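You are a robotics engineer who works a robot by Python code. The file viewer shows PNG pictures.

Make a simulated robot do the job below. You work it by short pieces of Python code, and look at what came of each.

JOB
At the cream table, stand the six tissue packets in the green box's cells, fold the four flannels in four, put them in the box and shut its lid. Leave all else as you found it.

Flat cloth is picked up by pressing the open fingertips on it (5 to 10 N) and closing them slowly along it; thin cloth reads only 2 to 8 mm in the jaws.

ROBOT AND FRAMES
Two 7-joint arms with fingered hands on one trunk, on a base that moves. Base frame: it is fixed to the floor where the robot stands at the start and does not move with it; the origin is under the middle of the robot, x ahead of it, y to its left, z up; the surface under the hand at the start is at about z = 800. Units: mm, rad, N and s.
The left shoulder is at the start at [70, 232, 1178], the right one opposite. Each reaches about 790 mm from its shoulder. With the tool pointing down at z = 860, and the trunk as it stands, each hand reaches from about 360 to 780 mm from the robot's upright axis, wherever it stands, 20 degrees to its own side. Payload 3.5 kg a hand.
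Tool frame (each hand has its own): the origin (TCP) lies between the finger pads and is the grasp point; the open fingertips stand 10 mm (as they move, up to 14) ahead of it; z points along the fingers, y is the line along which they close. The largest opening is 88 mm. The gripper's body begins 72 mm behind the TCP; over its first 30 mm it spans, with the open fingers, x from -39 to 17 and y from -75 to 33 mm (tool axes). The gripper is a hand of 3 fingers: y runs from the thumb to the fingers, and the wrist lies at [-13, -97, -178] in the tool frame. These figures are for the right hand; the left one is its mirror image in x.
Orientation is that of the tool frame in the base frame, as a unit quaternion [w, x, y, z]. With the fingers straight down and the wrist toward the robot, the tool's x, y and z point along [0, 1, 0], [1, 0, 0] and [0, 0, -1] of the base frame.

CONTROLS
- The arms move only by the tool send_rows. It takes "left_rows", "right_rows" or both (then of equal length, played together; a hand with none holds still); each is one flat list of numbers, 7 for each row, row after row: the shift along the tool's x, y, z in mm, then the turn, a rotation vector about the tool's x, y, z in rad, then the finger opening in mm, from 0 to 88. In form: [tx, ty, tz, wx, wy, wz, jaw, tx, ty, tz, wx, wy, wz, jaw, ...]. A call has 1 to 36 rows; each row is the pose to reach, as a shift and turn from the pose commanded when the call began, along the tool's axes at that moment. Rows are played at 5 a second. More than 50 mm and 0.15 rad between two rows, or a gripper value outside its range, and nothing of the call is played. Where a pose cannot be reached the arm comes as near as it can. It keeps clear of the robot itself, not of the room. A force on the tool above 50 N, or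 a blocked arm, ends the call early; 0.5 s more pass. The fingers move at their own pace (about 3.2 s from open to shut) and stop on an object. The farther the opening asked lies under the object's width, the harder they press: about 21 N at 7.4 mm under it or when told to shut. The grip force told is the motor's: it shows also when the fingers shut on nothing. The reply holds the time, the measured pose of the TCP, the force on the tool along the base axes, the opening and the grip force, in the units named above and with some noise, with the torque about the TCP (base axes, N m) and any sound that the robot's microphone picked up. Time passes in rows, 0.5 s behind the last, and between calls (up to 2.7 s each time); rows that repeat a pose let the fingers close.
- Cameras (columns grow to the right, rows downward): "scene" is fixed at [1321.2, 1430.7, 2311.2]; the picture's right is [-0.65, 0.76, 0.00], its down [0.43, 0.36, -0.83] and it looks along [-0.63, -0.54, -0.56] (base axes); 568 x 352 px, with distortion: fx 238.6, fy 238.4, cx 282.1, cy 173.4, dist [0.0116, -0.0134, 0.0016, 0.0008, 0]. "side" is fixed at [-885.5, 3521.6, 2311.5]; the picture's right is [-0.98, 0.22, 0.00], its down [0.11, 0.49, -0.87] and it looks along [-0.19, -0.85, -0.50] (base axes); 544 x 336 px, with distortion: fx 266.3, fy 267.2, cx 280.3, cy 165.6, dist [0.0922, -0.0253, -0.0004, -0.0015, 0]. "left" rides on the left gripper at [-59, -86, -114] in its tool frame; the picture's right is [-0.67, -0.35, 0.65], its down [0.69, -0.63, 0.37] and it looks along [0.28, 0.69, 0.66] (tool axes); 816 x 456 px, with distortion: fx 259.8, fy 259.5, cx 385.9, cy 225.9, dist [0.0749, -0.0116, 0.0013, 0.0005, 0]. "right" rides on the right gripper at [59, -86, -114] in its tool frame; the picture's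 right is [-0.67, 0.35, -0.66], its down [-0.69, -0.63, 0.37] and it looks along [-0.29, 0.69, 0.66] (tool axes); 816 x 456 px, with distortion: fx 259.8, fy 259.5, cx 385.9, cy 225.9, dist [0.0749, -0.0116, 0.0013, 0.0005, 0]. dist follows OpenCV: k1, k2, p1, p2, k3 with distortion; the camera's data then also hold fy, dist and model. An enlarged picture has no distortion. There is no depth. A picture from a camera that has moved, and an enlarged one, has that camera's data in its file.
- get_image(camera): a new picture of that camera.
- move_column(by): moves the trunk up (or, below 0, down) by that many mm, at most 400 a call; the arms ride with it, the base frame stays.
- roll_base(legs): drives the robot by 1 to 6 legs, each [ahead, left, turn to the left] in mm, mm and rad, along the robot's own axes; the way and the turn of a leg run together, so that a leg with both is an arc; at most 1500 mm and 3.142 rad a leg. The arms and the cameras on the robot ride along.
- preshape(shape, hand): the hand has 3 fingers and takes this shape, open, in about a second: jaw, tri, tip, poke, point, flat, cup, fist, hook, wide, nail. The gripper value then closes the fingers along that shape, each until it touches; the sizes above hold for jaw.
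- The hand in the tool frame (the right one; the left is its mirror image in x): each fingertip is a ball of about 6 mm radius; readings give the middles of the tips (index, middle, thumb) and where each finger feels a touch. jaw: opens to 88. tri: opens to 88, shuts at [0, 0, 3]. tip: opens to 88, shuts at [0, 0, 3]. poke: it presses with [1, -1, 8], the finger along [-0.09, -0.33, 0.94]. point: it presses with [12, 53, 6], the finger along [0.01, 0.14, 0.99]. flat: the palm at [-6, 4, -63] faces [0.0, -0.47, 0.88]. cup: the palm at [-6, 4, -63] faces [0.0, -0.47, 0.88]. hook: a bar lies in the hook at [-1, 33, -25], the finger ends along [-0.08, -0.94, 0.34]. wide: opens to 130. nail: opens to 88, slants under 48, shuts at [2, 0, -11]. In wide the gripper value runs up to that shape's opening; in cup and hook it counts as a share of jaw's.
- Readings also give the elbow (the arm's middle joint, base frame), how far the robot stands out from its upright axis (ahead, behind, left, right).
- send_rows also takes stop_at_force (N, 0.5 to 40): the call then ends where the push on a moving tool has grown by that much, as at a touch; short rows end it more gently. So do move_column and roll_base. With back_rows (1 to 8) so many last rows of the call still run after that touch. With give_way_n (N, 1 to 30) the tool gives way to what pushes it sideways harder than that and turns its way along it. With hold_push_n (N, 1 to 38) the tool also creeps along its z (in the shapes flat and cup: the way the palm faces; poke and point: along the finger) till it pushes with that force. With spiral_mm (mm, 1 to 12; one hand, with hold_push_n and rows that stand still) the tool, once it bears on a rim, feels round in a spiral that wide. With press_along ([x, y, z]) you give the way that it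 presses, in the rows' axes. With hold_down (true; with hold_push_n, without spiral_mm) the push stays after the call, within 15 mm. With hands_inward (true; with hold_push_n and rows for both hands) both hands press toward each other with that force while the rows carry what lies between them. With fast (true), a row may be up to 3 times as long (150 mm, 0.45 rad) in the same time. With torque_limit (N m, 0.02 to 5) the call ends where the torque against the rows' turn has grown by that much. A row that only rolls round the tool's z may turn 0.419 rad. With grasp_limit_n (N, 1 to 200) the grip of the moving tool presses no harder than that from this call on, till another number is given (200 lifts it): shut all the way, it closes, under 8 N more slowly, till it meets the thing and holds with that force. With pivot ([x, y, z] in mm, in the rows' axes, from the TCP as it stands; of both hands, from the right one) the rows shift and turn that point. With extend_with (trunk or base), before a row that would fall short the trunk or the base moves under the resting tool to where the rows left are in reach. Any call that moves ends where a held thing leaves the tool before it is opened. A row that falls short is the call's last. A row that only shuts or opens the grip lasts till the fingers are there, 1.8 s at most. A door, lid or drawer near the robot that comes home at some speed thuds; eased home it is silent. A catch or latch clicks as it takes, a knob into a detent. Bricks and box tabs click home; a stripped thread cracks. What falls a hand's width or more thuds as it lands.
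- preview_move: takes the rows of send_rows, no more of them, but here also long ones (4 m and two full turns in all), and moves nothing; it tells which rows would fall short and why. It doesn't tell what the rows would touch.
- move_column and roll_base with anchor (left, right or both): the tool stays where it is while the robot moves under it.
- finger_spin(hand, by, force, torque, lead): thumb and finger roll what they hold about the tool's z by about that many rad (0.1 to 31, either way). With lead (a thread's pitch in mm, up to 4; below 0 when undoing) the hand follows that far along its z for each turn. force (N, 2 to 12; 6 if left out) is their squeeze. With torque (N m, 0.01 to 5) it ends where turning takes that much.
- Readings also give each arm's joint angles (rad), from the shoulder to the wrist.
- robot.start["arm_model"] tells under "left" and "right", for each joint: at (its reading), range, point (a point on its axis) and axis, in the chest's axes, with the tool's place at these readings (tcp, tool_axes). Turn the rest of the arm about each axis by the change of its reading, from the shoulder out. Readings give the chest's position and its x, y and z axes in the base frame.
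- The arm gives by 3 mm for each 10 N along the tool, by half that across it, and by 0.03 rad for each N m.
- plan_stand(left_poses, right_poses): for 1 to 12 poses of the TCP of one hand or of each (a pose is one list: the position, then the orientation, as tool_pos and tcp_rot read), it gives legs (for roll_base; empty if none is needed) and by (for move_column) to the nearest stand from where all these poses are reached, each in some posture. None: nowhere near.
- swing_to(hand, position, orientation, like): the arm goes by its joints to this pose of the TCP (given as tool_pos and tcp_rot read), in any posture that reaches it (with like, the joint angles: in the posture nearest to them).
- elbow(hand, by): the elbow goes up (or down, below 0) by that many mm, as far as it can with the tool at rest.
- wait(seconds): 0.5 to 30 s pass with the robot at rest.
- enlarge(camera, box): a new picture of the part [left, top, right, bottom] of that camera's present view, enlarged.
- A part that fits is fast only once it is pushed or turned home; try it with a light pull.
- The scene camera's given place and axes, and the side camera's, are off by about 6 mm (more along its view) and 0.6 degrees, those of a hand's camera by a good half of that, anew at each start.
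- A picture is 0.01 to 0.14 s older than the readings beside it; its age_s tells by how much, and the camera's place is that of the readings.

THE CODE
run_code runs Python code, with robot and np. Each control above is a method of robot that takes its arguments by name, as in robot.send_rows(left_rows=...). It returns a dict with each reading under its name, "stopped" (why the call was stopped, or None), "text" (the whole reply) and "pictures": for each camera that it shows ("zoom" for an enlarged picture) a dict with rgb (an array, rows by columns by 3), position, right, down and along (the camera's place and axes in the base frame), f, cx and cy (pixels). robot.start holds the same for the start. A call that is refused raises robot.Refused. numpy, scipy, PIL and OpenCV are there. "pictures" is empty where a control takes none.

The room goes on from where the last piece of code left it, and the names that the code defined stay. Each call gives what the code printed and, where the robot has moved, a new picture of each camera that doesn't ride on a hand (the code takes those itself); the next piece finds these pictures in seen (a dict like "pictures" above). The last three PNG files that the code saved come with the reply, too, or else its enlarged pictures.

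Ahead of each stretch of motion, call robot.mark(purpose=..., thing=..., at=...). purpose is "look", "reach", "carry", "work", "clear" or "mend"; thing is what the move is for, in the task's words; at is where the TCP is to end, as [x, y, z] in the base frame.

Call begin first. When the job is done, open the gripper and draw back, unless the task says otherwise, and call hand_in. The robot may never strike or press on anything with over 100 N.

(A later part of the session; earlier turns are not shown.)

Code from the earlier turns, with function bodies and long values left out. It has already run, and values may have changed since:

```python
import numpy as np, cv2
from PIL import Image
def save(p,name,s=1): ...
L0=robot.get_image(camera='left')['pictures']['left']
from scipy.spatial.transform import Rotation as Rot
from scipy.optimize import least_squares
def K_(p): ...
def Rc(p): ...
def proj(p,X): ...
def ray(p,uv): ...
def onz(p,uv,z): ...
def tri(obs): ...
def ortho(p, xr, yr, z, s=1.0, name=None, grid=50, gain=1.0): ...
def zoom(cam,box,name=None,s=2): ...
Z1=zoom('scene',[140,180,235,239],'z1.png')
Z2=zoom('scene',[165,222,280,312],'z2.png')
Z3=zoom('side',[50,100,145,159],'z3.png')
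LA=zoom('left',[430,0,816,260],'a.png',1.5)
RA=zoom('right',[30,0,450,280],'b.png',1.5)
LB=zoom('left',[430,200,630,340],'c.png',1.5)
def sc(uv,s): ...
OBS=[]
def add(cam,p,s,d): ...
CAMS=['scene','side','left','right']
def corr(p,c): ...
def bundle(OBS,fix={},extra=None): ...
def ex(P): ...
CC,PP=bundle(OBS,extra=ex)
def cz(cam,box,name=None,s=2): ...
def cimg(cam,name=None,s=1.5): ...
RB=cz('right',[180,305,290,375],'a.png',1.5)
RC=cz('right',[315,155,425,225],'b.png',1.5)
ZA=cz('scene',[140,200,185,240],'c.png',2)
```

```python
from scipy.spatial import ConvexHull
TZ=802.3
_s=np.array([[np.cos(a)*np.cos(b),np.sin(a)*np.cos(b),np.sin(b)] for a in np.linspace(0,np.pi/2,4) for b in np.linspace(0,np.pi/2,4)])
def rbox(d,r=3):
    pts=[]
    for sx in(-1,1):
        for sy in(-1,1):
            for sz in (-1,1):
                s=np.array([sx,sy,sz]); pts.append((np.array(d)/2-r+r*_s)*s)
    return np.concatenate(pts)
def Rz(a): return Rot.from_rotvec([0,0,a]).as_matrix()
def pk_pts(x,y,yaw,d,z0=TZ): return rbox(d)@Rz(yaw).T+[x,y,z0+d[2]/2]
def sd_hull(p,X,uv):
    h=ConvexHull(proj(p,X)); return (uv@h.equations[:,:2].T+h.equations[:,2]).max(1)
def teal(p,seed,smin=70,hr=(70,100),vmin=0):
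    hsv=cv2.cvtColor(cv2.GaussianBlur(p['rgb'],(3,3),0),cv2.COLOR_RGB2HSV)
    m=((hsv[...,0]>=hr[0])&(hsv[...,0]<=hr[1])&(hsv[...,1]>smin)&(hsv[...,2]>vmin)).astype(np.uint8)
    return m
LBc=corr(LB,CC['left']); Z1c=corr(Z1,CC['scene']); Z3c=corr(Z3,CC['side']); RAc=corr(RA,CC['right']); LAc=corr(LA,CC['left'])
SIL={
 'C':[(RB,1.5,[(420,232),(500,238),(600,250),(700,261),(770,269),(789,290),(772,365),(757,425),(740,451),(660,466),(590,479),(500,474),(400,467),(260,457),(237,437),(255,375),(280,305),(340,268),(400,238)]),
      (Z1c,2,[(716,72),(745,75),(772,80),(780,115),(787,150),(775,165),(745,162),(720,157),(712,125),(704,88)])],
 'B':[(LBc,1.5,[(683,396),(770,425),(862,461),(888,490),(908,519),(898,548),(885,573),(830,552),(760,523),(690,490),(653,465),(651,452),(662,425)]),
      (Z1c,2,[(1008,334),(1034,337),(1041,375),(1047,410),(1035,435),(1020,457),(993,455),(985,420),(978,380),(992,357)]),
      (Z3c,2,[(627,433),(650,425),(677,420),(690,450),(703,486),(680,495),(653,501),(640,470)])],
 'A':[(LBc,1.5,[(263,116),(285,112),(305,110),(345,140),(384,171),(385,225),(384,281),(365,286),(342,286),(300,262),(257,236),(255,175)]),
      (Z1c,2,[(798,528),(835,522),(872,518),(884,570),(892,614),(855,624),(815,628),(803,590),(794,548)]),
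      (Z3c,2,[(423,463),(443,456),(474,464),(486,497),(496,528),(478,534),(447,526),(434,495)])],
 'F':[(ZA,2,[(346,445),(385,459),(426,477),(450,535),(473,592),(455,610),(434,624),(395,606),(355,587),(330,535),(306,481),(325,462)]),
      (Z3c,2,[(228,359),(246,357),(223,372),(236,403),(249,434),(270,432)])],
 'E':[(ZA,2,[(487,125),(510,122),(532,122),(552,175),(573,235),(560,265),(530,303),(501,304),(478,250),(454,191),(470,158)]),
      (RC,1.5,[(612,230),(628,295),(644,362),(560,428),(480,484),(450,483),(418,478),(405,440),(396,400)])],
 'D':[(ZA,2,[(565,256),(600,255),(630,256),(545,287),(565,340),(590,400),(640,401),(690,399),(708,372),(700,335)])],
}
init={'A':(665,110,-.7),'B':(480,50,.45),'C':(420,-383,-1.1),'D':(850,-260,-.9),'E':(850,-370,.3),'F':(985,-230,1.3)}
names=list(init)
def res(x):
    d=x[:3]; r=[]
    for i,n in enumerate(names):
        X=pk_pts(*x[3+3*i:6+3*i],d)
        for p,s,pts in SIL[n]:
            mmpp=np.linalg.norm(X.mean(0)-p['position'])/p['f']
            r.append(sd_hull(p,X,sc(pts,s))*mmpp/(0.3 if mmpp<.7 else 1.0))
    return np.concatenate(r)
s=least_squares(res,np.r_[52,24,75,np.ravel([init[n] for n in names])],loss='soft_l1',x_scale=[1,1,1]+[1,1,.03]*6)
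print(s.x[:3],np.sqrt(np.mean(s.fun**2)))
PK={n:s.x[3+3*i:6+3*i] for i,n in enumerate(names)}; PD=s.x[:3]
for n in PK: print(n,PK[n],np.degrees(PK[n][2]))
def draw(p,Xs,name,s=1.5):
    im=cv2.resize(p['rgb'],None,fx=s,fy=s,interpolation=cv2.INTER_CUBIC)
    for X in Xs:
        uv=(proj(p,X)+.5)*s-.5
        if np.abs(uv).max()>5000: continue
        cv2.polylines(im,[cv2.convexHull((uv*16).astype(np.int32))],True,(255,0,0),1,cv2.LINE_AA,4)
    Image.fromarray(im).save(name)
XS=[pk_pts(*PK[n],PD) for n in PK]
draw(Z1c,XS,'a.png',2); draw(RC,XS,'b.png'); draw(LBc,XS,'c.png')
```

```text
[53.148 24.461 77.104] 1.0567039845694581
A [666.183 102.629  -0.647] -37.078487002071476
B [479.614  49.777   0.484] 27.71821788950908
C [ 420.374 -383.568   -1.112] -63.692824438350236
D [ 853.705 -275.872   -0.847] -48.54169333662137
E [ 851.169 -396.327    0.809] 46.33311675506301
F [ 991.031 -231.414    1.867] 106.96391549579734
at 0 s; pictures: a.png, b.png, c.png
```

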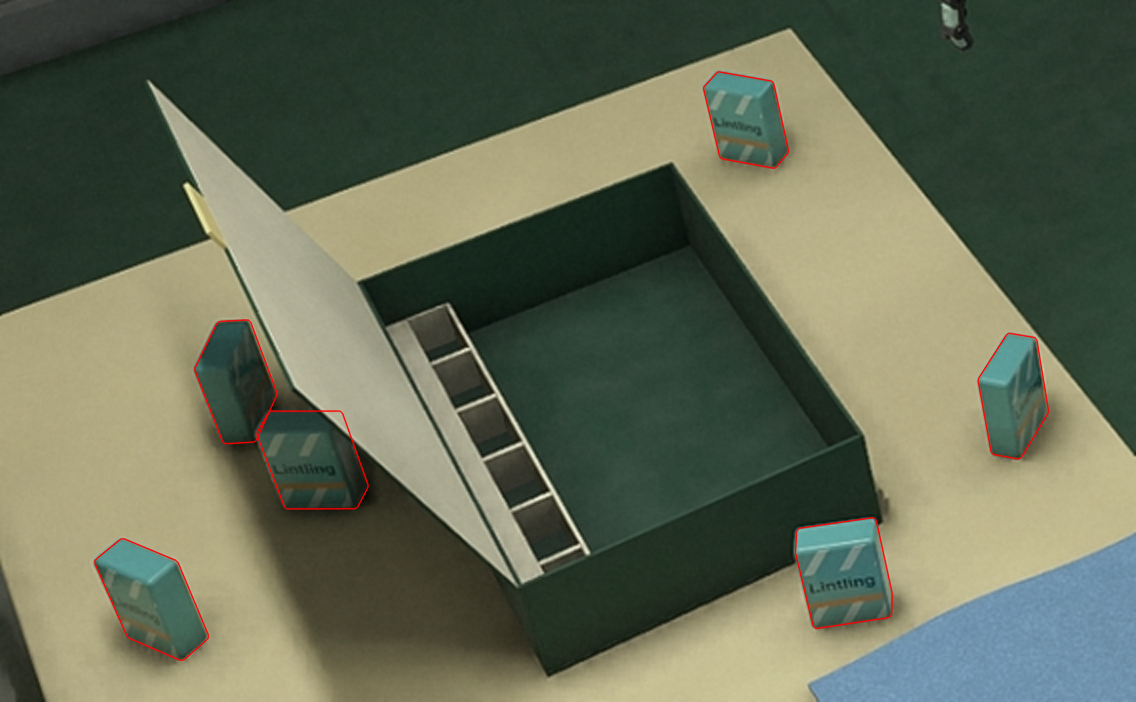

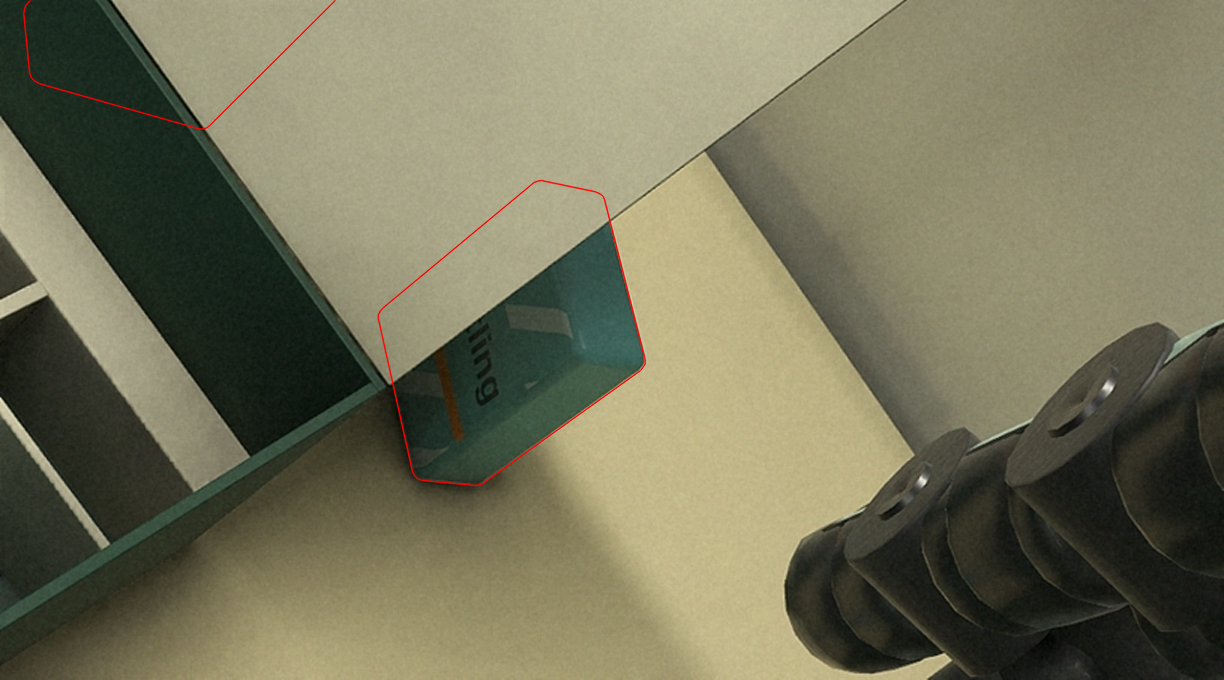

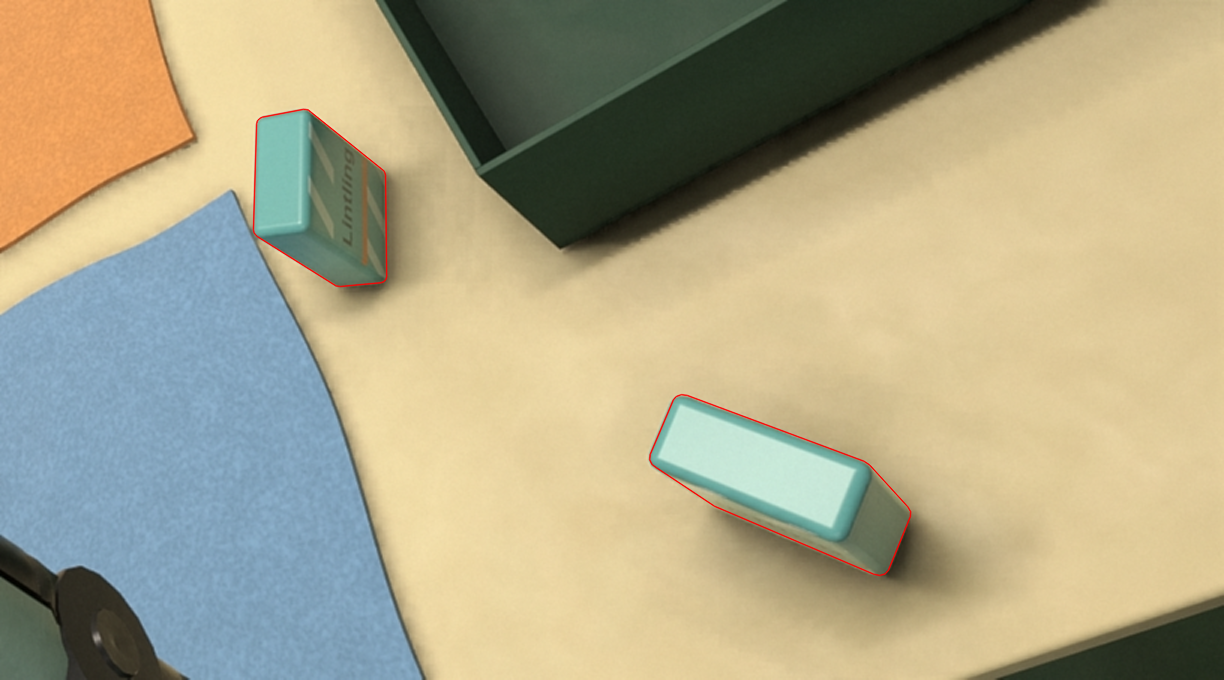

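```python
import time
TH=np.radians(-12.62)
RT=Rz(TH)
def T2B(p): return np.array(p,float)@RT.T
def B2T(p): return np.array(p,float)@RT
for k in PP: print(k,B2T(PP[k]).round(1))
for n in PK: print(n,B2T([*PK[n][:2],0]).round(1),np.degrees(PK[n][2]-TH).round(1))
ZF=cz('scene',[110,110,330,280],'a.png',2)
ZS=cz('side',[60,70,230,210],'b.png',2)
ZR=cz('scene',[185,115,300,200],'c.png',2)
```

```text
TFL [396.5 959.2 802.2]
TFR [ 400.2 -438.5  802.3]
bBL [818.2 178.7 802.6]
bFL [576.3 176.6 802.4]
bFR [ 577.5 -198.6  802.3]
bluFL [681.5 540.8 804.9]
bluFR [678.4 292.9 805.1]
bluNL [429.7 547.  805. ]
bluNR [426.6 299.3 805.2]
d1b [793.3 113.5 841.2]
d1f [765.  114.1 841.3]
d2b [793.8  51.5 841.2]
d2f [766.4  52.3 841.3]
d3b [793.6 -10.7 841.2]
d3f [767.2  -9.8 841.3]
d4b [793.7 -72.4 841.2]
d4f [767.6 -71.4 841.3]
d5b [ 793.4 -134.7  841.3]
d5f [ 767.1 -134.2  841.4]
iFL [763.2 174.8 841.3]
iFR [ 764.3 -195.5  841.2]
lidL [ 902.3  179.3 1117. ]
lidR [ 901.8 -198.2 1117.2]
oFR [968.8 294.  805.2]
oNL [720.6 547.6 804.8]
oNR [717.9 299.6 805. ]
pFL [681.3 841.8 804.9]
pNL [429.6 848.7 805.1]
pNR [425.8 599.8 805. ]
tBL [818.5 177.8 888.8]
tBR [ 819.3 -198.2  888.9]
tFL [577.3 177.6 889. ]
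tFR [ 577.2 -201.   888.7]
tabL [ 908.3   20.  1134.2]
tabR [ 909.4  -40.  1133.2]
A [627.7 245.7   0. ] -24.5
B [457.2 153.4   0. ] 40.3
C [ 494.  -282.5    0. ] -51.1
D [893.4 -82.7   0. ] -35.9
E [ 917.2 -200.8    0. ] 59.0
F [1017.6   -9.3    0. ] 119.6
at 0 s; pictures: a.png, b.png, c.png
```

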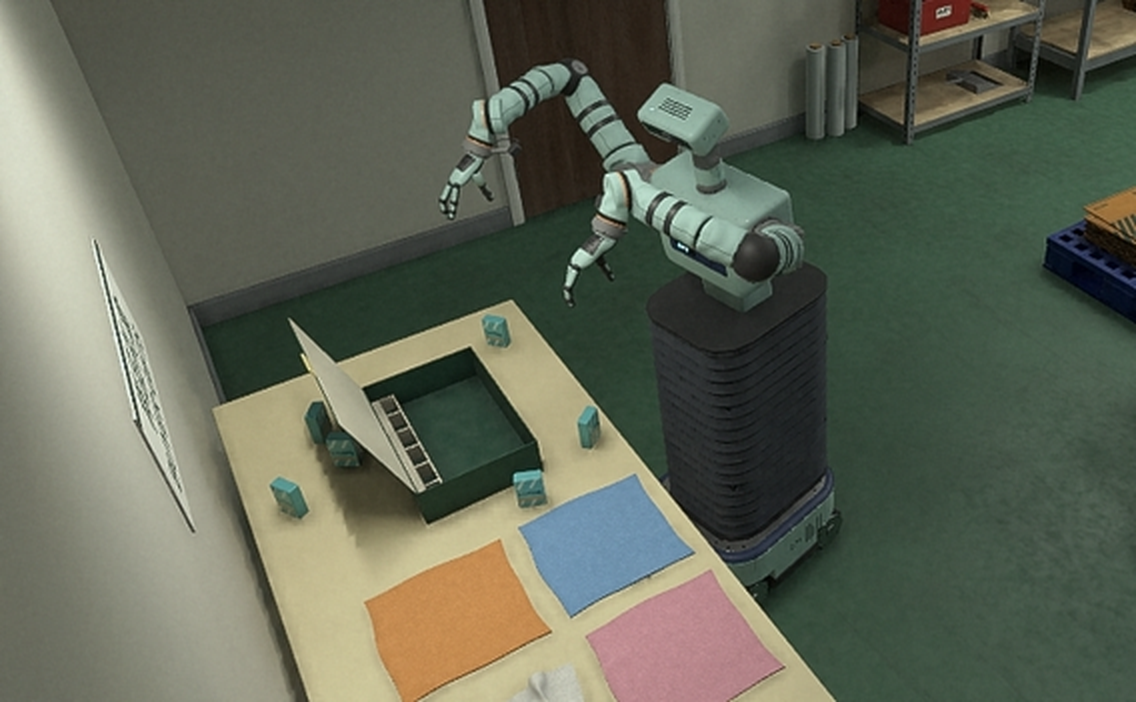

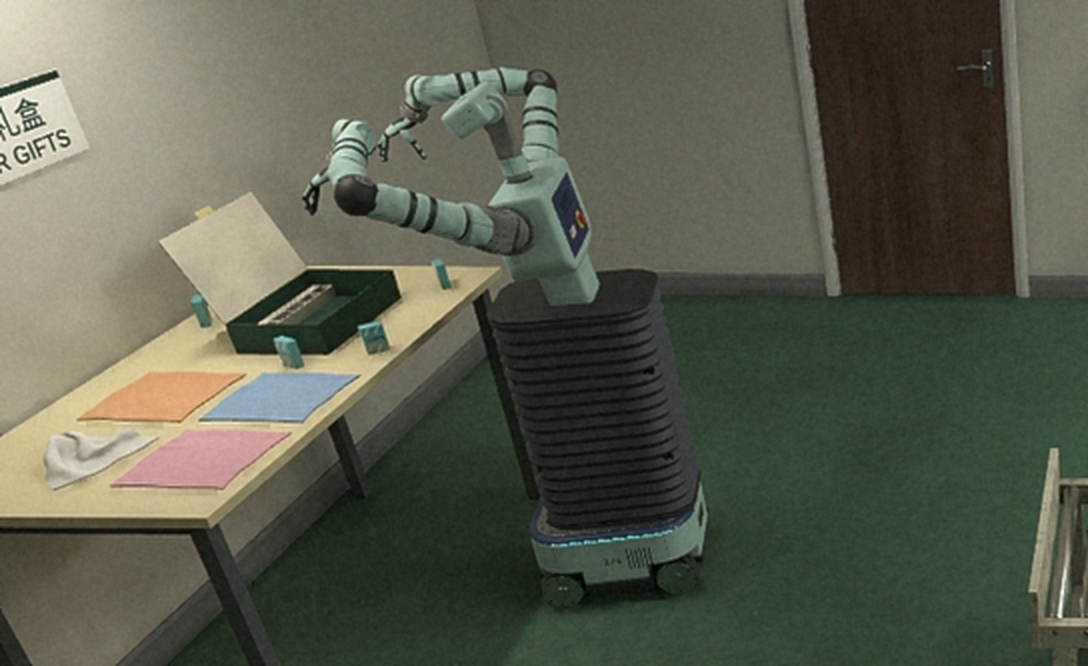

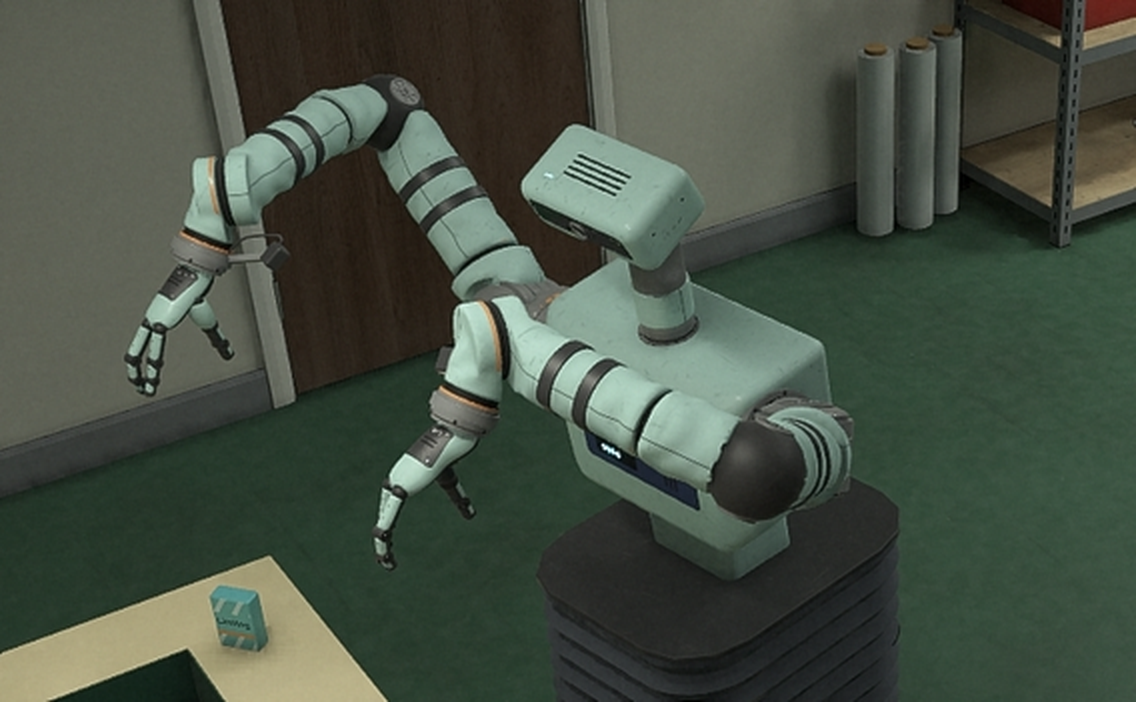

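```python
print('table BR',B2T(onz(ZF,sc([(214,408)],2),TZ)).round())
print('floor corner',B2T(onz(ZF,sc([(204,327),(510,222),(222,400)],2),0)).round())
print('side floor',B2T(onz(ZS,sc([(700,294),(830,295),(1020,297),(360,497),(533,497),(250,590),(480,390)],2),0)).round())
for z in (880,900,920,940,960):
    print(z,onz(ZF,sc([(648,303),(700,347),(735,352),(826,275)],2),z).round()[:,:2].tolist(), onz(ZS,sc([(492,312),(510,322),(640,320),(658,275)],2),z).round()[:,:2].tolist())
print(onz(ZS,sc([(563,607),(680,593)],2),0).round(), onz(ZS,sc([(531,545),(707,520)],2),200).round())
rows=[0,200,330,0,0,0,60]
r=robot.preview_move(right_rows=rows); print(r)
```

```text
table BR [[1093. -437.  802.]]
floor corner [[ 1102. -2084.     0.]
 [ -124. -2131.     0.]
 [ 1124. -1593.     0.]]
side floor [[  450. -2091.     0.]
 [ -132. -2091.     0.]
 [ -984. -2084.     0.]
 [ 1045.  -382.     0.]
 [  473.  -389.     0.]
 [ 1091.   138.     0.]
 [ 1002. -1153.     0.]]
880 [[136.0, -155.0], [169.0, 65.0], [128.0, 138.0], [-243.0, 92.0]] [[186.0, 30.0], [126.0, 108.0], [-207.0, 163.0], [-218.0, -151.0]]
900 [[152.0, -133.0], [185.0, 84.0], [145.0, 156.0], [-221.0, 111.0]] [[171.0, 78.0], [112.0, 156.0], [-216.0, 210.0], [-227.0, -100.0]]
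920 [[169.0, -111.0], [201.0, 103.0], [162.0, 174.0], [-199.0, 130.0]] [[156.0, 127.0], [98.0, 203.0], [-226.0, 257.0], [-236.0, -49.0]]
940 [[185.0, -89.0], [217.0, 122.0], [178.0, 192.0], [-177.0, 148.0]] [[142.0, 176.0], [84.0, 251.0], [-235.0, 304.0], [-246.0, 3.0]]
960 [[202.0, -67.0], [233.0, 141.0], [195.0, 210.0], [-156.0, 167.0]] [[127.0, 225.0], [70.0, 298.0], [-245.0, 351.0], [-255.0, 54.0]]
[[ 173.  178.   -0.]
 [-155.  178.    0.]] [[ 223.  137.  200.]
 [-260.  106.  200.]]
{'stopped': None, 'text': 'right hand would fall short: row 1 (row 1: joint 1, 2 at its end (1 is at the shoulder); short by 78.0 mm and 0.0 rad; another posture of the arm reaches the last pose; with extend_with the robot looks for a place from which the rows are in reach)\nright fingertips at the last pose, as now bent (base frame): [[670.0, -364.0, 863.0], [671.0, -378.0, 862.0], [571.0, -369.0, 864.0]]', 'right hand would fall short': 'row 1 (row 1: joint 1, 2 at its end (1 is at the shoulder); short by 78.0 mm and 0.0 rad; another posture of the arm reaches the last pose; with extend_with the robot looks for a place from which the rows are in reach)', 'right fingertips at the last pose, as now bent (base frame)': [[670.0, -364.0, 863.0], [671.0, -378.0, 862.0], [571.0, -369.0, 864.0]], 'pictures': {}}
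at 0 s; pictures: scene, side
```

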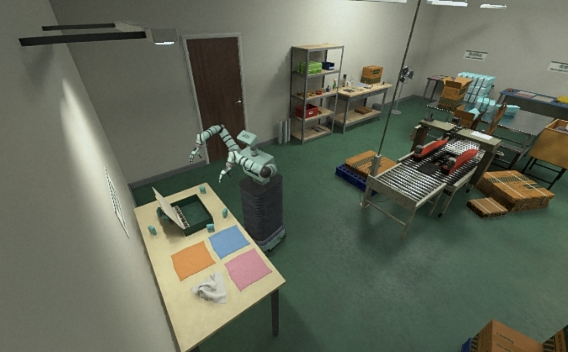

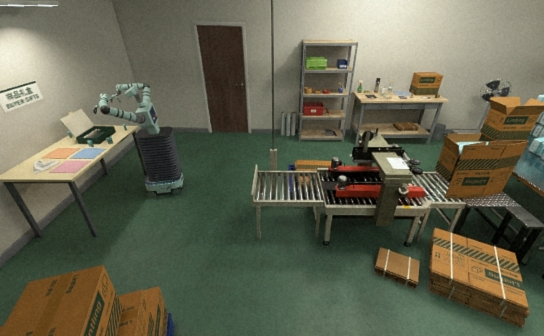

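```python
AM=robot.start['arm_model']
S=dict(robot.start)
def q2R(q): return Rot.from_quat([q[1],q[2],q[3],q[0]]).as_matrix()
def R2q(R):
    q=Rot.from_matrix(R).as_quat(); return [float(q[3]),float(q[0]),float(q[1]),float(q[2])]
def orth(M):
    u,s,v=np.linalg.svd(M); return u@v
ARM={}
for h in('left','right'):
    m=AM[h]; ax=np.array(m['axis']); ax/=np.linalg.norm(ax,axis=1)[:,None]
    ARM[h]=dict(at=np.array(m['at']),rng=np.array(m['range']),pt=np.array(m['point']),ax=ax,tcp=np.array(m['tcp']),R=orth(np.array(m['tool_axes']).T))
def rod(a,t):
    K=np.array([[0,-a[2],a[1]],[a[2],0,-a[0]],[-a[1],a[0],0]]); return np.eye(3)+np.sin(t)*K+(1-np.cos(t))*K@K
def fk(h,q,ch):
    A=ARM[h]; R=ch[1].copy(); t=np.array(ch[0],float); P=[];AX=[]
    for i in range(7):
        P.append(R@A['pt'][i]+t); AX.append(R@A['ax'][i])
        Ri=rod(A['ax'][i],q[i]-A['at'][i]); t=t+R@(A['pt'][i]-Ri@A['pt'][i]); R=R@Ri
    return R@A['tcp']+t,R@A['R'],np.array(P),np.array(AX)
def chest(S): return (np.array(S['chest position']),orth(np.array(S['chest axes']).T))
CH0=chest(S)
for h in ARM:
    p,R,P,AX=fk(h,S[h+'_joint angles'],CH0); print(h,p,S[h+'_tool_pos'],S[h+'_elbow']); print(P.round()); print('in tool',((P-p)@R).round()); print((AX@R).round(2))
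    p,R,P,AX=fk(h,np.zeros(7),(np.zeros(3),np.eye(3))); print('zero',p.round(),P.round(),AX.round(2),R.round(2))
def ik(h,p,R,q0,ch,qref=None,it=60,wn=0.15):
    q=np.array(q0,float); lo,hi=ARM[h]['rng'].T; lo=lo+.03; hi=hi-.03
    for k in range(it):
        pc,Rc_,P,AX=fk(h,q,ch)
        e=np.r_[(p-pc)/300,Rot.from_matrix(R@Rc_.T).as_rotvec()]
        J=np.r_[np.cross(AX,pc-P).T/300,AX.T]
        n=np.linalg.norm(e)
        if n>0.4: e=e*0.4/n
        free=np.ones(7,bool)
        for _ in range(3):
            Jf=J*free
            Ji=Jf.T@np.linalg.inv(Jf@Jf.T+(1e-4+0.02*min(n,.5))*np.eye(6))
            dq=Ji@e
            if qref is not None and k<it-8: dq+=(np.eye(7)-Ji@Jf)@((qref-q)*wn*free)
            bad=((q+dq<lo)&(q<=lo+1e-6))|((q+dq>hi)&(q>=hi-1e-6))
            if not bad.any(): break
            free&=~bad
        q=np.clip(q+dq,lo,hi)
        if n<2e-4 and (qref is None or np.abs(dq).max()<2e-3): break
    pc,Rc_,P,AX=fk(h,q,ch)
    return q,np.linalg.norm(p-pc),np.linalg.norm(Rot.from_matrix(R@Rc_.T).as_rotvec()),P
def Rdown(yaw,pitch=0,roll=0):
    # yaw: heading of tool y (base frame); pitch>0: fingers swing toward heading (wrist lower, behind)
    R=np.array([[0,1,0],[1,0,0],[0,0,-1.]]).T
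    return Rz(yaw)@Rot.from_rotvec([0,-pitch,0]).as_matrix()@Rot.from_rotvec([roll,0,0]).as_matrix()@R
for x in (700,800,850,900,950):
    print(x,robot.plan_stand(right_poses=[[x,-150,810]+R2q(Rdown(0))])['text'])
```

```text
left [ 450.619   95.363 1212.009] [453.4, 94.5, 1209.2] [285.0, 381.0, 1329.0]
[[  49.  173. 1151.]
 [  70.  231. 1178.]
 [ 131.  283. 1220.]
 [ 285.  381. 1329.]
 [ 322.  298. 1360.]
 [ 353.  108. 1390.]
 [ 387.  108. 1346.]]
in tool [[  78. -401.   59.]
 [ 137. -380.   33.]
 [ 188. -320.   -9.]
 [ 285. -165. -119.]
 [ 202. -128. -149.]
 [  13.  -97. -178.]
 [  13.  -64. -134.]]
[[-0.95 -0.04  0.3 ]
 [-0.26 -0.4  -0.88]
 [-0.57 -0.67  0.47]
 [-0.03  0.59  0.81]
 [ 0.98 -0.16  0.15]
 [ 0.35 -0.93  0.08]
 [ 0.   -0.6  -0.8 ]]
zero [  10.  228. -787.] [[  37.  174.    1.]
 [  37.  241.    1.]
 [  37.  241.  -90.]
 [  67.  241. -300.]
 [  38.  241. -392.]
 [  39.  241. -586.]
 [  39.  241. -641.]] [[ 0.   -0.96 -0.29]
 [ 1.   -0.    0.  ]
 [-0.    0.    1.  ]
 [-0.   -1.    0.  ]
 [-0.    0.    1.  ]
 [-0.   -0.87  0.5 ]
 [-0.    0.    1.  ]] [[ 0.   0.8 -0.6]
 [ 1.  -0.  -0. ]
 [-0.  -0.6 -0.8]]
right [ 419.641 -368.484 1196.276] [422.3, -369.6, 1193.3] [50.0, -468.0, 1350.0]
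[[  49. -173. 1151.]
 [  60. -240. 1153.]
 [  48. -309. 1210.]
 [  50. -468. 1350.]
 [ 142. -454. 1372.]
 [ 322. -381. 1374.]
 [ 356. -381. 1330.]]
in tool [[ 196. -370.   44.]
 [ 129. -360.   43.]
 [  60. -371.  -14.]
 [ -99. -370. -155.]
 [ -85. -277. -176.]
 [ -13.  -97. -178.]
 [ -13.  -64. -134.]]
[[-0.96  0.04 -0.29]
 [-0.15 -0.92  0.36]
 [-0.77 -0.12 -0.63]
 [ 0.64 -0.26 -0.72]
 [ 0.37  0.93 -0.01]
 [-0.62  0.79  0.03]
 [-0.    0.6   0.8 ]]
zero [   9. -227. -786.] [[  37. -172.    1.]
 [  37. -240.    1.]
 [  37. -240.  -89.]
 [  67. -240. -300.]
 [  38. -240. -392.]
 [  38. -240. -586.]
 [  39. -240. -641.]] [[-0.   -0.96  0.3 ]
 [-1.    0.   -0.  ]
 [ 0.   -0.   -1.  ]
 [-0.   -1.    0.  ]
 [ 0.   -0.   -1.  ]
 [ 0.   -0.87 -0.5 ]
 [ 0.   -0.   -1.  ]] [[ 0.   0.8 -0.6]
 [ 1.  -0.  -0. ]
 [-0.  -0.6 -0.8]]
700 legs: []
by: -200.0
800 legs: [[150.0, 0.0, 0.0]]
by: -100.0
850 legs: [[150.0, 0.0, 0.0]]
by: -200.0
900 legs: [[300.0, 0.0, 0.0]]
by: -100.0
950 legs: [[300.0, 0.0, 0.0]]
by: -100.0
at 0 s; pictures: scene, side
```

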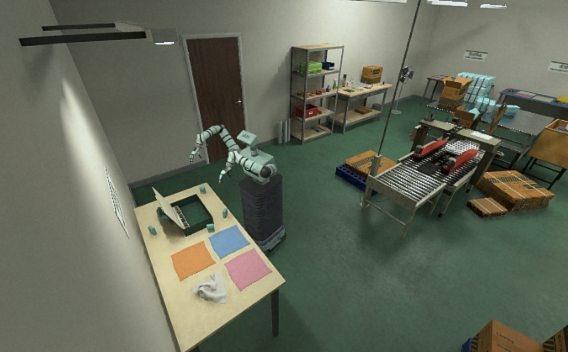

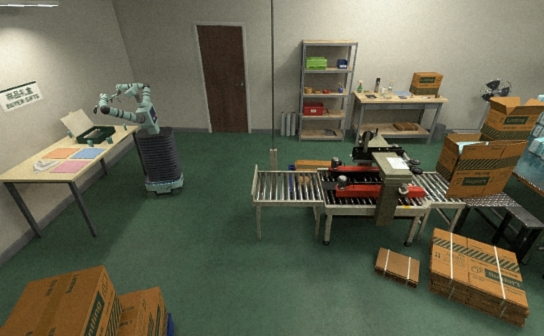

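```python
def tool(S,h): return np.array(S[h+'_tool_pos'],float),q2R(S[h+'_tcp_rot'])
# sphere model of right hand in tool frame
def hand_sph(h,w=88):
    a=w/2+6
    L=[(5,a,3,7),(-9,a,3,7),(0,-a,2,7),
       (6,a*.8+14,-18,9),(-11,a*.8+14,-18,9),(8,a*.45+22,-42,11),(-13,a*.45+22,-42,11),(6,20,-68,13),(-16,20,-68,13),
       (0,-a*.85-4,-20,10),(0,-a*.55-10,-45,13),(0,-28,-72,18),(-10,0,-85,27),(-12,-25,-100,32),
       (-13,-55,-122,42),(-13,-78,-152,45),(-13,-97,-178,50),(59,-92,-120,30),(30,-85,-135,18)]
    L=np.array(L,float)
    if h=='left': L[:,0]*=-1
    return L
def drawsph(p,C,name,s=2):
    im=cv2.resize(p['rgb'],None,fx=s,fy=s,interpolation=cv2.INTER_CUBIC)
    uv=(proj(p,C[:,:3])+.5)*s-.5; d=(C[:,:3]-p['position'])@Rc(p)[2]
    for (a,b),r,dd in zip(uv,C[:,3],d): cv2.circle(im,(int(a),int(b)),int(r*p['f']*s/dd),(255,0,0),1)
    Image.fromarray(im).save(name)
def world_sph(h,p,R,w=88):
    L=hand_sph(h,w); return np.c_[L[:,:3]@R.T+p,L[:,3]]
C=np.r_[world_sph('left',*tool(S,'left')),world_sph('right',*tool(S,'right'))]
Zh=cz('scene',[180,120,275,180]); drawsph(Zh,C,'a.png')
Zg=cz('side',[85,75,165,125]); drawsph(Zg,C,'b.png')
```

```text
at 0 s; pictures: a.png, b.png
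```

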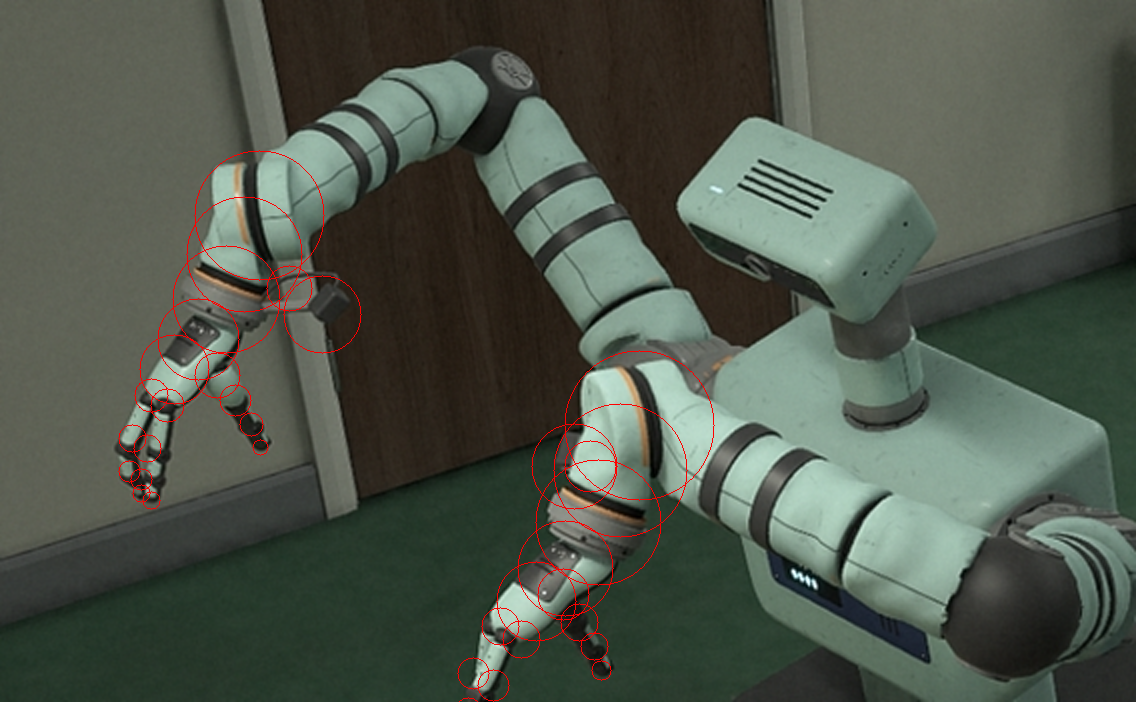

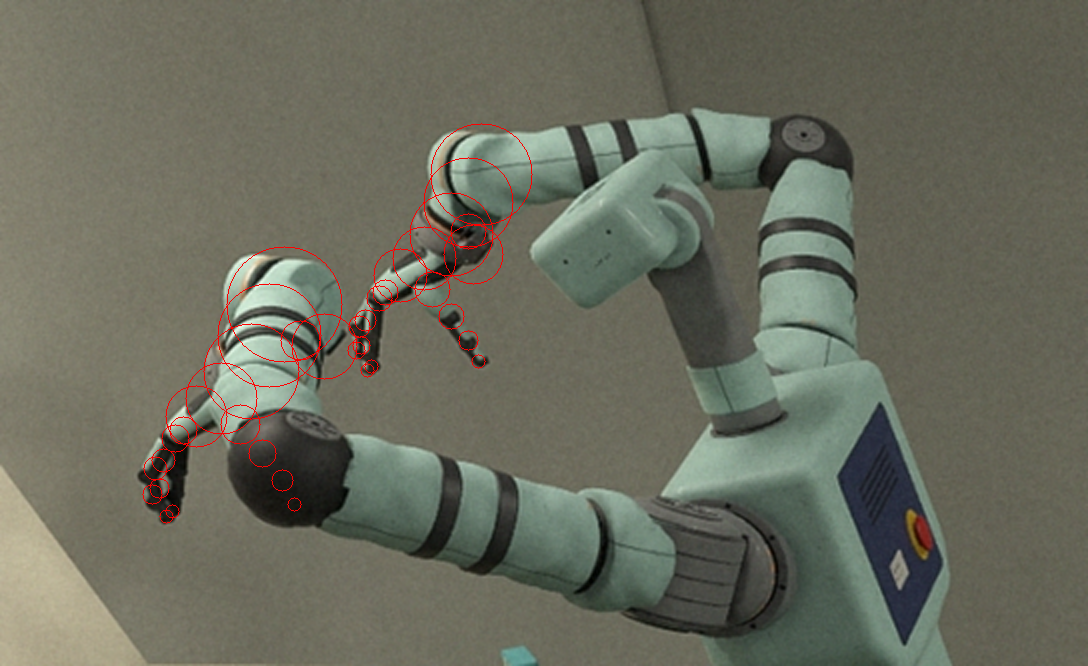

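```python
def sdbox(X,c,hs,R=None):
    d=X-c
    if R is not None: d=d@R
    q=np.abs(d)-hs
    return np.linalg.norm(np.maximum(q,0),axis=1)+np.minimum(q.max(1),0)
def lidbox(ang):  # ang from closed, deg
    a=np.radians(ang); d=np.array([-np.cos(a),0,np.sin(a)]); n=np.array([np.sin(a),0,np.cos(a)])
    return (np.array([819,-10.5,889])+d*121.5+n*1.5,np.array([121.5,189,1.5]),np.array([d,[0,1,0],n]).T)
def tabbox(ang):
    a=np.radians(ang); d=np.array([-np.cos(a),0,np.sin(a)]); n=np.array([np.sin(a),0,np.cos(a)])
    return (np.array([819,-10.5,889])+d*252+n*1.5,np.array([10,30,1.5]),np.array([d,[0,1,0],n]).T)
def B_(lo,hi): lo=np.array(lo,float);hi=np.array(hi,float); return ((lo+hi)/2,(hi-lo)/2,None)
ENV={'table':B_((397,-439,770),(1097,960,TZ)),'wall':B_((1112,-3000,0),(1500,3000,3000)),
 'bf':B_((577,-200,TZ),(580,178,889)),'bb':B_((816,-200,TZ),(819,178,889)),'bl':B_((577,175,TZ),(819,178,889)),'br':B_((577,-200,TZ),(819,-197,889)),
 'ins':B_((764,-197,TZ),(816,175,841)),'lid':lidbox(110.1),'tab':tabbox(110.1)}
PT={n:np.r_[B2T([*PK[n][:2],0])[:2],PK[n][2]-TH] for n in PK}
for n in PT: ENV[n]=(np.r_[PT[n][:2],TZ+38],np.array([26.5,12,38.5]),Rz(PT[n][2]))
def arm_sph(h,P):
    # shoulder, elbow, wrist
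    sh=P[1]; el=P[3]; wr=P[5]
    L=[np.r_[sh+(el-sh)*t,50] for t in np.linspace(0,1,6)]+[np.r_[el+(wr-el)*t,44] for t in np.linspace(.2,.9,5)]
    return np.array(L)
def clear(C,skip=(),env=None):
    env=env or ENV; best=(1e9,None,None)
    for k,(c,hs,R) in env.items():
        if k in skip: continue
        d=sdbox(C[:,:3],c,hs,R)-C[:,3]; i=d.argmin()
        if d[i]<best[0]: best=(round(float(d[i]),1),k,int(i))
    return best
def chest_at(u,v,psi,dz=0,ch=None):
    ch=ch or (np.array([13.4,-1.7,1155.5]),CH0[1])
    return (Rz(psi)@ch[0]+[u,v,dz],Rz(psi)@ch[1])
rng=np.random.default_rng(0)
def margin(h,q): lo,hi=ARM[h]['rng'].T; return np.minimum(q-lo,hi-q).min()
def sols(h,p,R,ch,n=30):
    lo,hi=ARM[h]['rng'].T; out=[]
    for i in range(n):
        q,e,er,P=ik(h,p,R,rng.uniform(lo,hi),ch,it=50)
        if e<1 and er<.01: out.append((q,P))
    return out
ch=chest_at(150,0,0)
for h,p,R in [('right',np.array([780,-165,868.]),Rdown(0)),('right',np.array([494,-282,868.]),Rdown(np.radians(39))),('left',np.array([457,153,868.]),Rdown(np.radians(-50)))]:
    print(h,p)
    ss=sols(h,p,R,ch,40); ss.sort(key=lambda s:(s[0][5]>0,s[1][3][2]))
    for q,P in ss: print(q.round(2),P[3].round(),round(margin(h,q),2))
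```

```text
right [ 780. -165.  868.]
[ 0.82  0.03  0.09  1.41  0.47 -1.72  0.66] [ 421. -218.  935.] 0.43
[ 0.84 -0.07  0.21  1.41  0.36 -1.7   0.55] [ 418. -192.  936.] 0.34
[ 0.86 -0.15  0.33  1.42  0.26 -1.68  0.45] [ 416. -170.  940.] 0.25
[ 0.86 -0.16  0.35  1.42  0.25 -1.67  0.44] [ 416. -166.  941.] 0.24
[ 0.82  0.2  -0.11  1.41  0.63 -1.71  0.84] [ 428. -260.  942.] 0.6
[ 0.85  0.34 -0.29  1.42  0.77 -1.67  0.97] [ 437. -295.  957.] 0.74
[ 1.25  0.8  -1.18  1.44  1.14 -1.25  1.4 ] [ 480. -376. 1089.] 1.08
[ 1.48  0.85 -1.56  1.44  1.21 -1.04  1.51] [ 493. -369. 1146.] 1.01
[ 2.01 -0.33  2.51  1.42 -0.88 -0.73 -0.9 ] [ 463.  -50. 1180.] 0.06
[ 2.02 -0.32  2.53  1.42 -0.89 -0.71 -0.92] [ 464.  -52. 1183.] 0.03
[ 1.92  0.68 -2.3   1.43  1.28 -0.55  1.76] [ 510. -299. 1241.] 0.26
[ 2.02  0.56 -2.54  1.42  1.25 -0.37  1.89] [ 511. -260. 1261.] 0.03
[ 0.87 -0.17  0.35  1.42  2.37  1.67  2.56] [ 416. -165.  941.] 0.24
[ 0.99 -0.36  0.69  1.42  2.21  1.56  2.38] [ 415. -111.  967.] 0.04
[ 1.12  0.74 -0.96  1.43 -2.83  1.37 -2.59] [ 470. -371. 1054.] 0.03
[ 1.15  0.75 -1.01  1.43 -2.8   1.34 -2.55] [ 472. -372. 1062.] 0.06
[ 1.28  0.81 -1.24  1.44 -2.66  1.22 -2.39] [ 482. -376. 1098.] 0.2
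[ 1.54  0.84 -1.65  1.44 -2.44  0.98 -2.12] [ 496. -364. 1160.] 0.42
right [ 494. -282.  868.]
[ 0.18 -0.01  0.53  2.39  1.85 -2.78  0.46] [ 242. -250.  851.] 0.08
[ 0.19 -0.03  0.55  2.39  1.87 -2.82  0.48] [ 245. -245.  851.] 0.04
[-0.01  0.49  0.26  2.37  1.6  -2.    0.31] [ 189. -391.  889.] 0.14
[-0.09  0.92  0.08  2.37  1.49 -1.48  0.32] [ 182. -483.  971.] 0.14
[-0.1   1.11 -0.    2.37  1.44 -1.26  0.35] [ 189. -512. 1017.] 0.15
[ 0.03  1.56 -0.33  2.38  1.25 -0.76  0.49] [ 230. -542. 1135.] 0.14
[ 1.44  1.77 -1.96  2.41  0.72 -0.41  0.93] [ 286. -525. 1227.] 0.1
[ 1.72  1.74 -2.29  2.4   0.57 -0.37  1.07] [ 296. -520. 1240.] 0.11
[ 1.86  1.71 -2.44  2.39  0.46 -0.35  1.19] [ 303. -515. 1248.] 0.12
[ 1.9   1.7  -2.49  2.39  0.41 -0.35  1.24] [ 306. -514. 1251.] 0.07
[-1.08  2.18  0.55  2.3   0.42 -0.27  1.33] [ 303. -499. 1260.] 0.07
[-0.78  2.54  0.1   2.32 -0.73 -0.42  2.76] [ 362. -431. 1315.] 0.03
[0.17 0.01 0.52 2.39 2.61 2.73 1.22] [ 239. -256.  851.] 0.13
[ 0.19 -0.02  0.54  2.39  2.52  2.81  1.12] [ 244. -247.  851.] 0.06
[0.12 0.1  0.46 2.38 2.83 2.56 1.46] [ 226. -282.  852.] 0.04
[-0.05  0.67  0.18  2.37 -2.7   1.78  2.35] [ 182. -433.  918.] 0.14
[-0.09  1.29 -0.1   2.37 -2.33  1.06  2.96] [ 201. -530. 1063.] 0.05
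[-0.08  1.31 -0.11  2.37 -2.32  1.04  2.97] [ 203. -532. 1067.] 0.03
[-0.08  1.31 -0.11  2.37 -2.32  1.04  2.97] [ 203. -532. 1067.] 0.03
[-0.08  1.31 -0.11  2.37 -2.32  1.04  2.97] [ 203. -532. 1067.] 0.03
[ 1.66 -0.37  2.21  2.4   1.41  2.57 -0.32] [ 465.  -72. 1091.] 0.03
[ 0.1   1.62 -0.43  2.38 -2.29  0.7  -2.97] [ 238. -542. 1151.] 0.03
[ 0.3   1.7  -0.67  2.39 -2.33  0.59 -2.83] [ 251. -539. 1177.] 0.12
[ 1.94 -0.1   2.54  2.39  1.56  2.08 -0.27] [ 499. -111. 1184.] 0.03
[ 1.43  1.77 -1.95  2.41 -2.62  0.41 -2.42] [ 286. -525. 1227.] 0.1
[ 1.69  1.74 -2.25  2.4  -2.74  0.38 -2.28] [ 295. -520. 1238.] 0.11
[ 1.81  1.72 -2.39  2.4  -2.82  0.36 -2.18] [ 301. -517. 1245.] 0.04
[ 1.82  1.72 -2.4   2.4  -2.83  0.36 -2.17] [ 301. -517. 1246.] 0.03
[ 1.82  1.72 -2.4   2.4  -2.83  0.36 -2.17] [ 301. -517. 1246.] 0.03
[ 1.82  1.72 -2.4   2.4  -2.83  0.36 -2.17] [ 301. -517. 1246.] 0.03
[-1.12  2.16  0.6   2.3  -2.79  0.28 -2.03] [ 300. -502. 1256.] 0.03
[-1.09  2.17  0.57  2.3  -2.83  0.28 -1.98] [ 301. -500. 1258.] 0.03
[-0.79  2.52  0.11  2.32  2.23  0.4  -0.62] [ 360. -434. 1313.] 0.04
left [457. 153. 868.]
at 0 s; pictures: none, as the robot has not moved
```

```python
CELLV=[144.7,82.7,20.8,-41.2,-103.1,-165.1]; CELLU=780.
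def hclear(h,p,R,w,skip=(),env=None): return clear(world_sph(h,p,R,w),skip,env)
d2r=np.radians
print('lean check',(Rdown(0,0,d2r(45))@[0,0,-100]).round())
for n,skip in (('E',('E',)),('D',('D','E')),('F',('F','E','D'))):
    for k,w in ((90,45),(-90,45),(0,70),(180,70)):
        hd=PT[n][2]+d2r(k); line=f'{n} head {((np.degrees(hd)+180)%360-180):6.0f} w{w}: '
        for ph in (-60,-45,-30,-15,0,15,30,45,60):
            c=hclear('right',np.r_[PT[n][:2],864],Rdown(hd,0,d2r(ph)),w,skip); line+=f'{ph}:{c[0]:.0f}{c[1][:2]}{c[2]} '
        print(line)
for i in (2,3,4,5):
    for hd,w in ((0,24),(90,52)):
        line=f'cell{i+1} hd{hd} '
        for ph in (-60,-45,-30,-15,0,15,30,45,60):
            c=clear(world_sph('right',np.r_[CELLU,CELLV[i],868],Rdown(d2r(hd),0,d2r(ph)),w)[3:],'ABCDEF'); line+=f'{ph}:{c[0]:.0f}{c[1][:2]}{c[2]+3} '
        print(line)
```

```text
lean check [  0. -71.  71.]
E head    149 w45: -60:34li6 -45:35li5 -30:35li5 -15:37li5 0:40li5 15:32wa16 30:10wa16 45:-8wa16 60:-21wa16 
E head    -31 w45: -60:2D17 -45:-20li16 -30:-48li16 -15:-44li15 0:-37li14 15:-30li14 30:-7li17 45:8li17 60:21li17 
E head     59 w70: -60:-32li13 -45:-24li13 -30:-19li14 -15:-1li14 0:26li14 15:37li17 30:48ta1 45:46ta1 60:45ta1 
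E head   -121 w70: -60:-32wa16 -45:-5wa16 -30:22wa17 -15:42wa17 0:23li16 15:-10li16 30:-37li16 45:-49li16 60:-43li15 
D head     54 w45: -60:-21li12 -45:-22li13 -30:-32li13 -15:-34li14 0:-38li15 15:-41li16 30:-19li17 45:-16li17 60:13li17 
D head   -126 w45: -60:-8wa16 -45:17wa16 -30:38li6 -15:29li12 0:8li16 15:-24li16 30:-48li16 45:-44li15 60:-39li15 
D head    -36 w70: -60:-2li16 -45:-30li16 -30:-42li16 -15:-40li14 0:-30li17 15:-28li13 30:-30li13 45:-26li13 60:-27li13 
D head    144 w70: -60:-7li12 -45:-4li12 -30:1li16 -15:10li5 0:15li5 15:21li5 30:26li3 45:11wa16 60:-6F14 
F head   -150 w45: -60:-113wa16 -45:-98wa16 -30:-78wa16 -15:-59wa17 0:-45wa17 15:-28wa17 30:-11wa17 45:6wa17 60:21wa17 
F head     30 w45: -60:-40li16 -45:-38li16 -30:-28li16 -15:-13li16 0:8li16 15:30li17 30:37wa6 45:34wa6 60:28wa12 
F head    120 w70: -60:32li16 -45:45li16 -30:50ta0 -15:26wa16 0:-15wa16 15:-54wa16 30:-91wa16 45:-121wa16 60:-143wa16 
F head    -60 w70: -60:-36wa16 -45:-9wa16 -30:13wa17 -15:33wa17 0:25li16 15:-9li16 30:-36li16 45:-50li16 60:-42li16 
cell3 hd0 -60:-9bl17 -45:-4bb5 -30:-1bb3 -15:-1bb3 0:-1bb3 15:-1bb3 30:-1bb3 45:-5bb6 60:-5bb6 
cell3 hd90 -60:22in3 -45:26in3 -30:26bb4 -15:21bb4 0:16bb4 15:-18li16 30:-41li14 45:-19li11 60:-31li17 
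cell4 hd0 -60:-5bb5 -45:-4bb5 -30:-1bb3 -15:-1bb3 0:-1bb3 15:-1bb3 30:-1bb3 45:-5bb6 60:-5bb6 
cell4 hd90 -60:22in3 -45:26in3 -30:26bb4 -15:21bb4 0:16bb4 15:-18li16 30:-41li14 45:-19li11 60:-31li17 
cell5 hd0 -60:-5bb5 -45:-4bb5 -30:-1bb3 -15:-1bb3 0:-1bb3 15:-1bb3 30:-1bb3 45:-5bb6 60:-13br13 
cell5 hd90 -60:-28br17 -45:-8br17 -30:24br17 -15:21bb4 0:16bb4 15:-18li16 30:-41li14 45:-19li11 60:-31li17 
cell6 hd0 -60:-5bb5 -45:-4bb5 -30:-1bb3 -15:-1bb3 0:-1bb3 15:-1bb3 30:-2br6 45:-7br6 60:-9br10 
cell6 hd90 -60:-9br9 -45:-9br9 -30:-9br9 -15:-9br9 0:-9br9 15:-9br9 30:-32li13 45:-19li11 60:-12li10
at 0 s; pictures: none, as the robot has not moved
```

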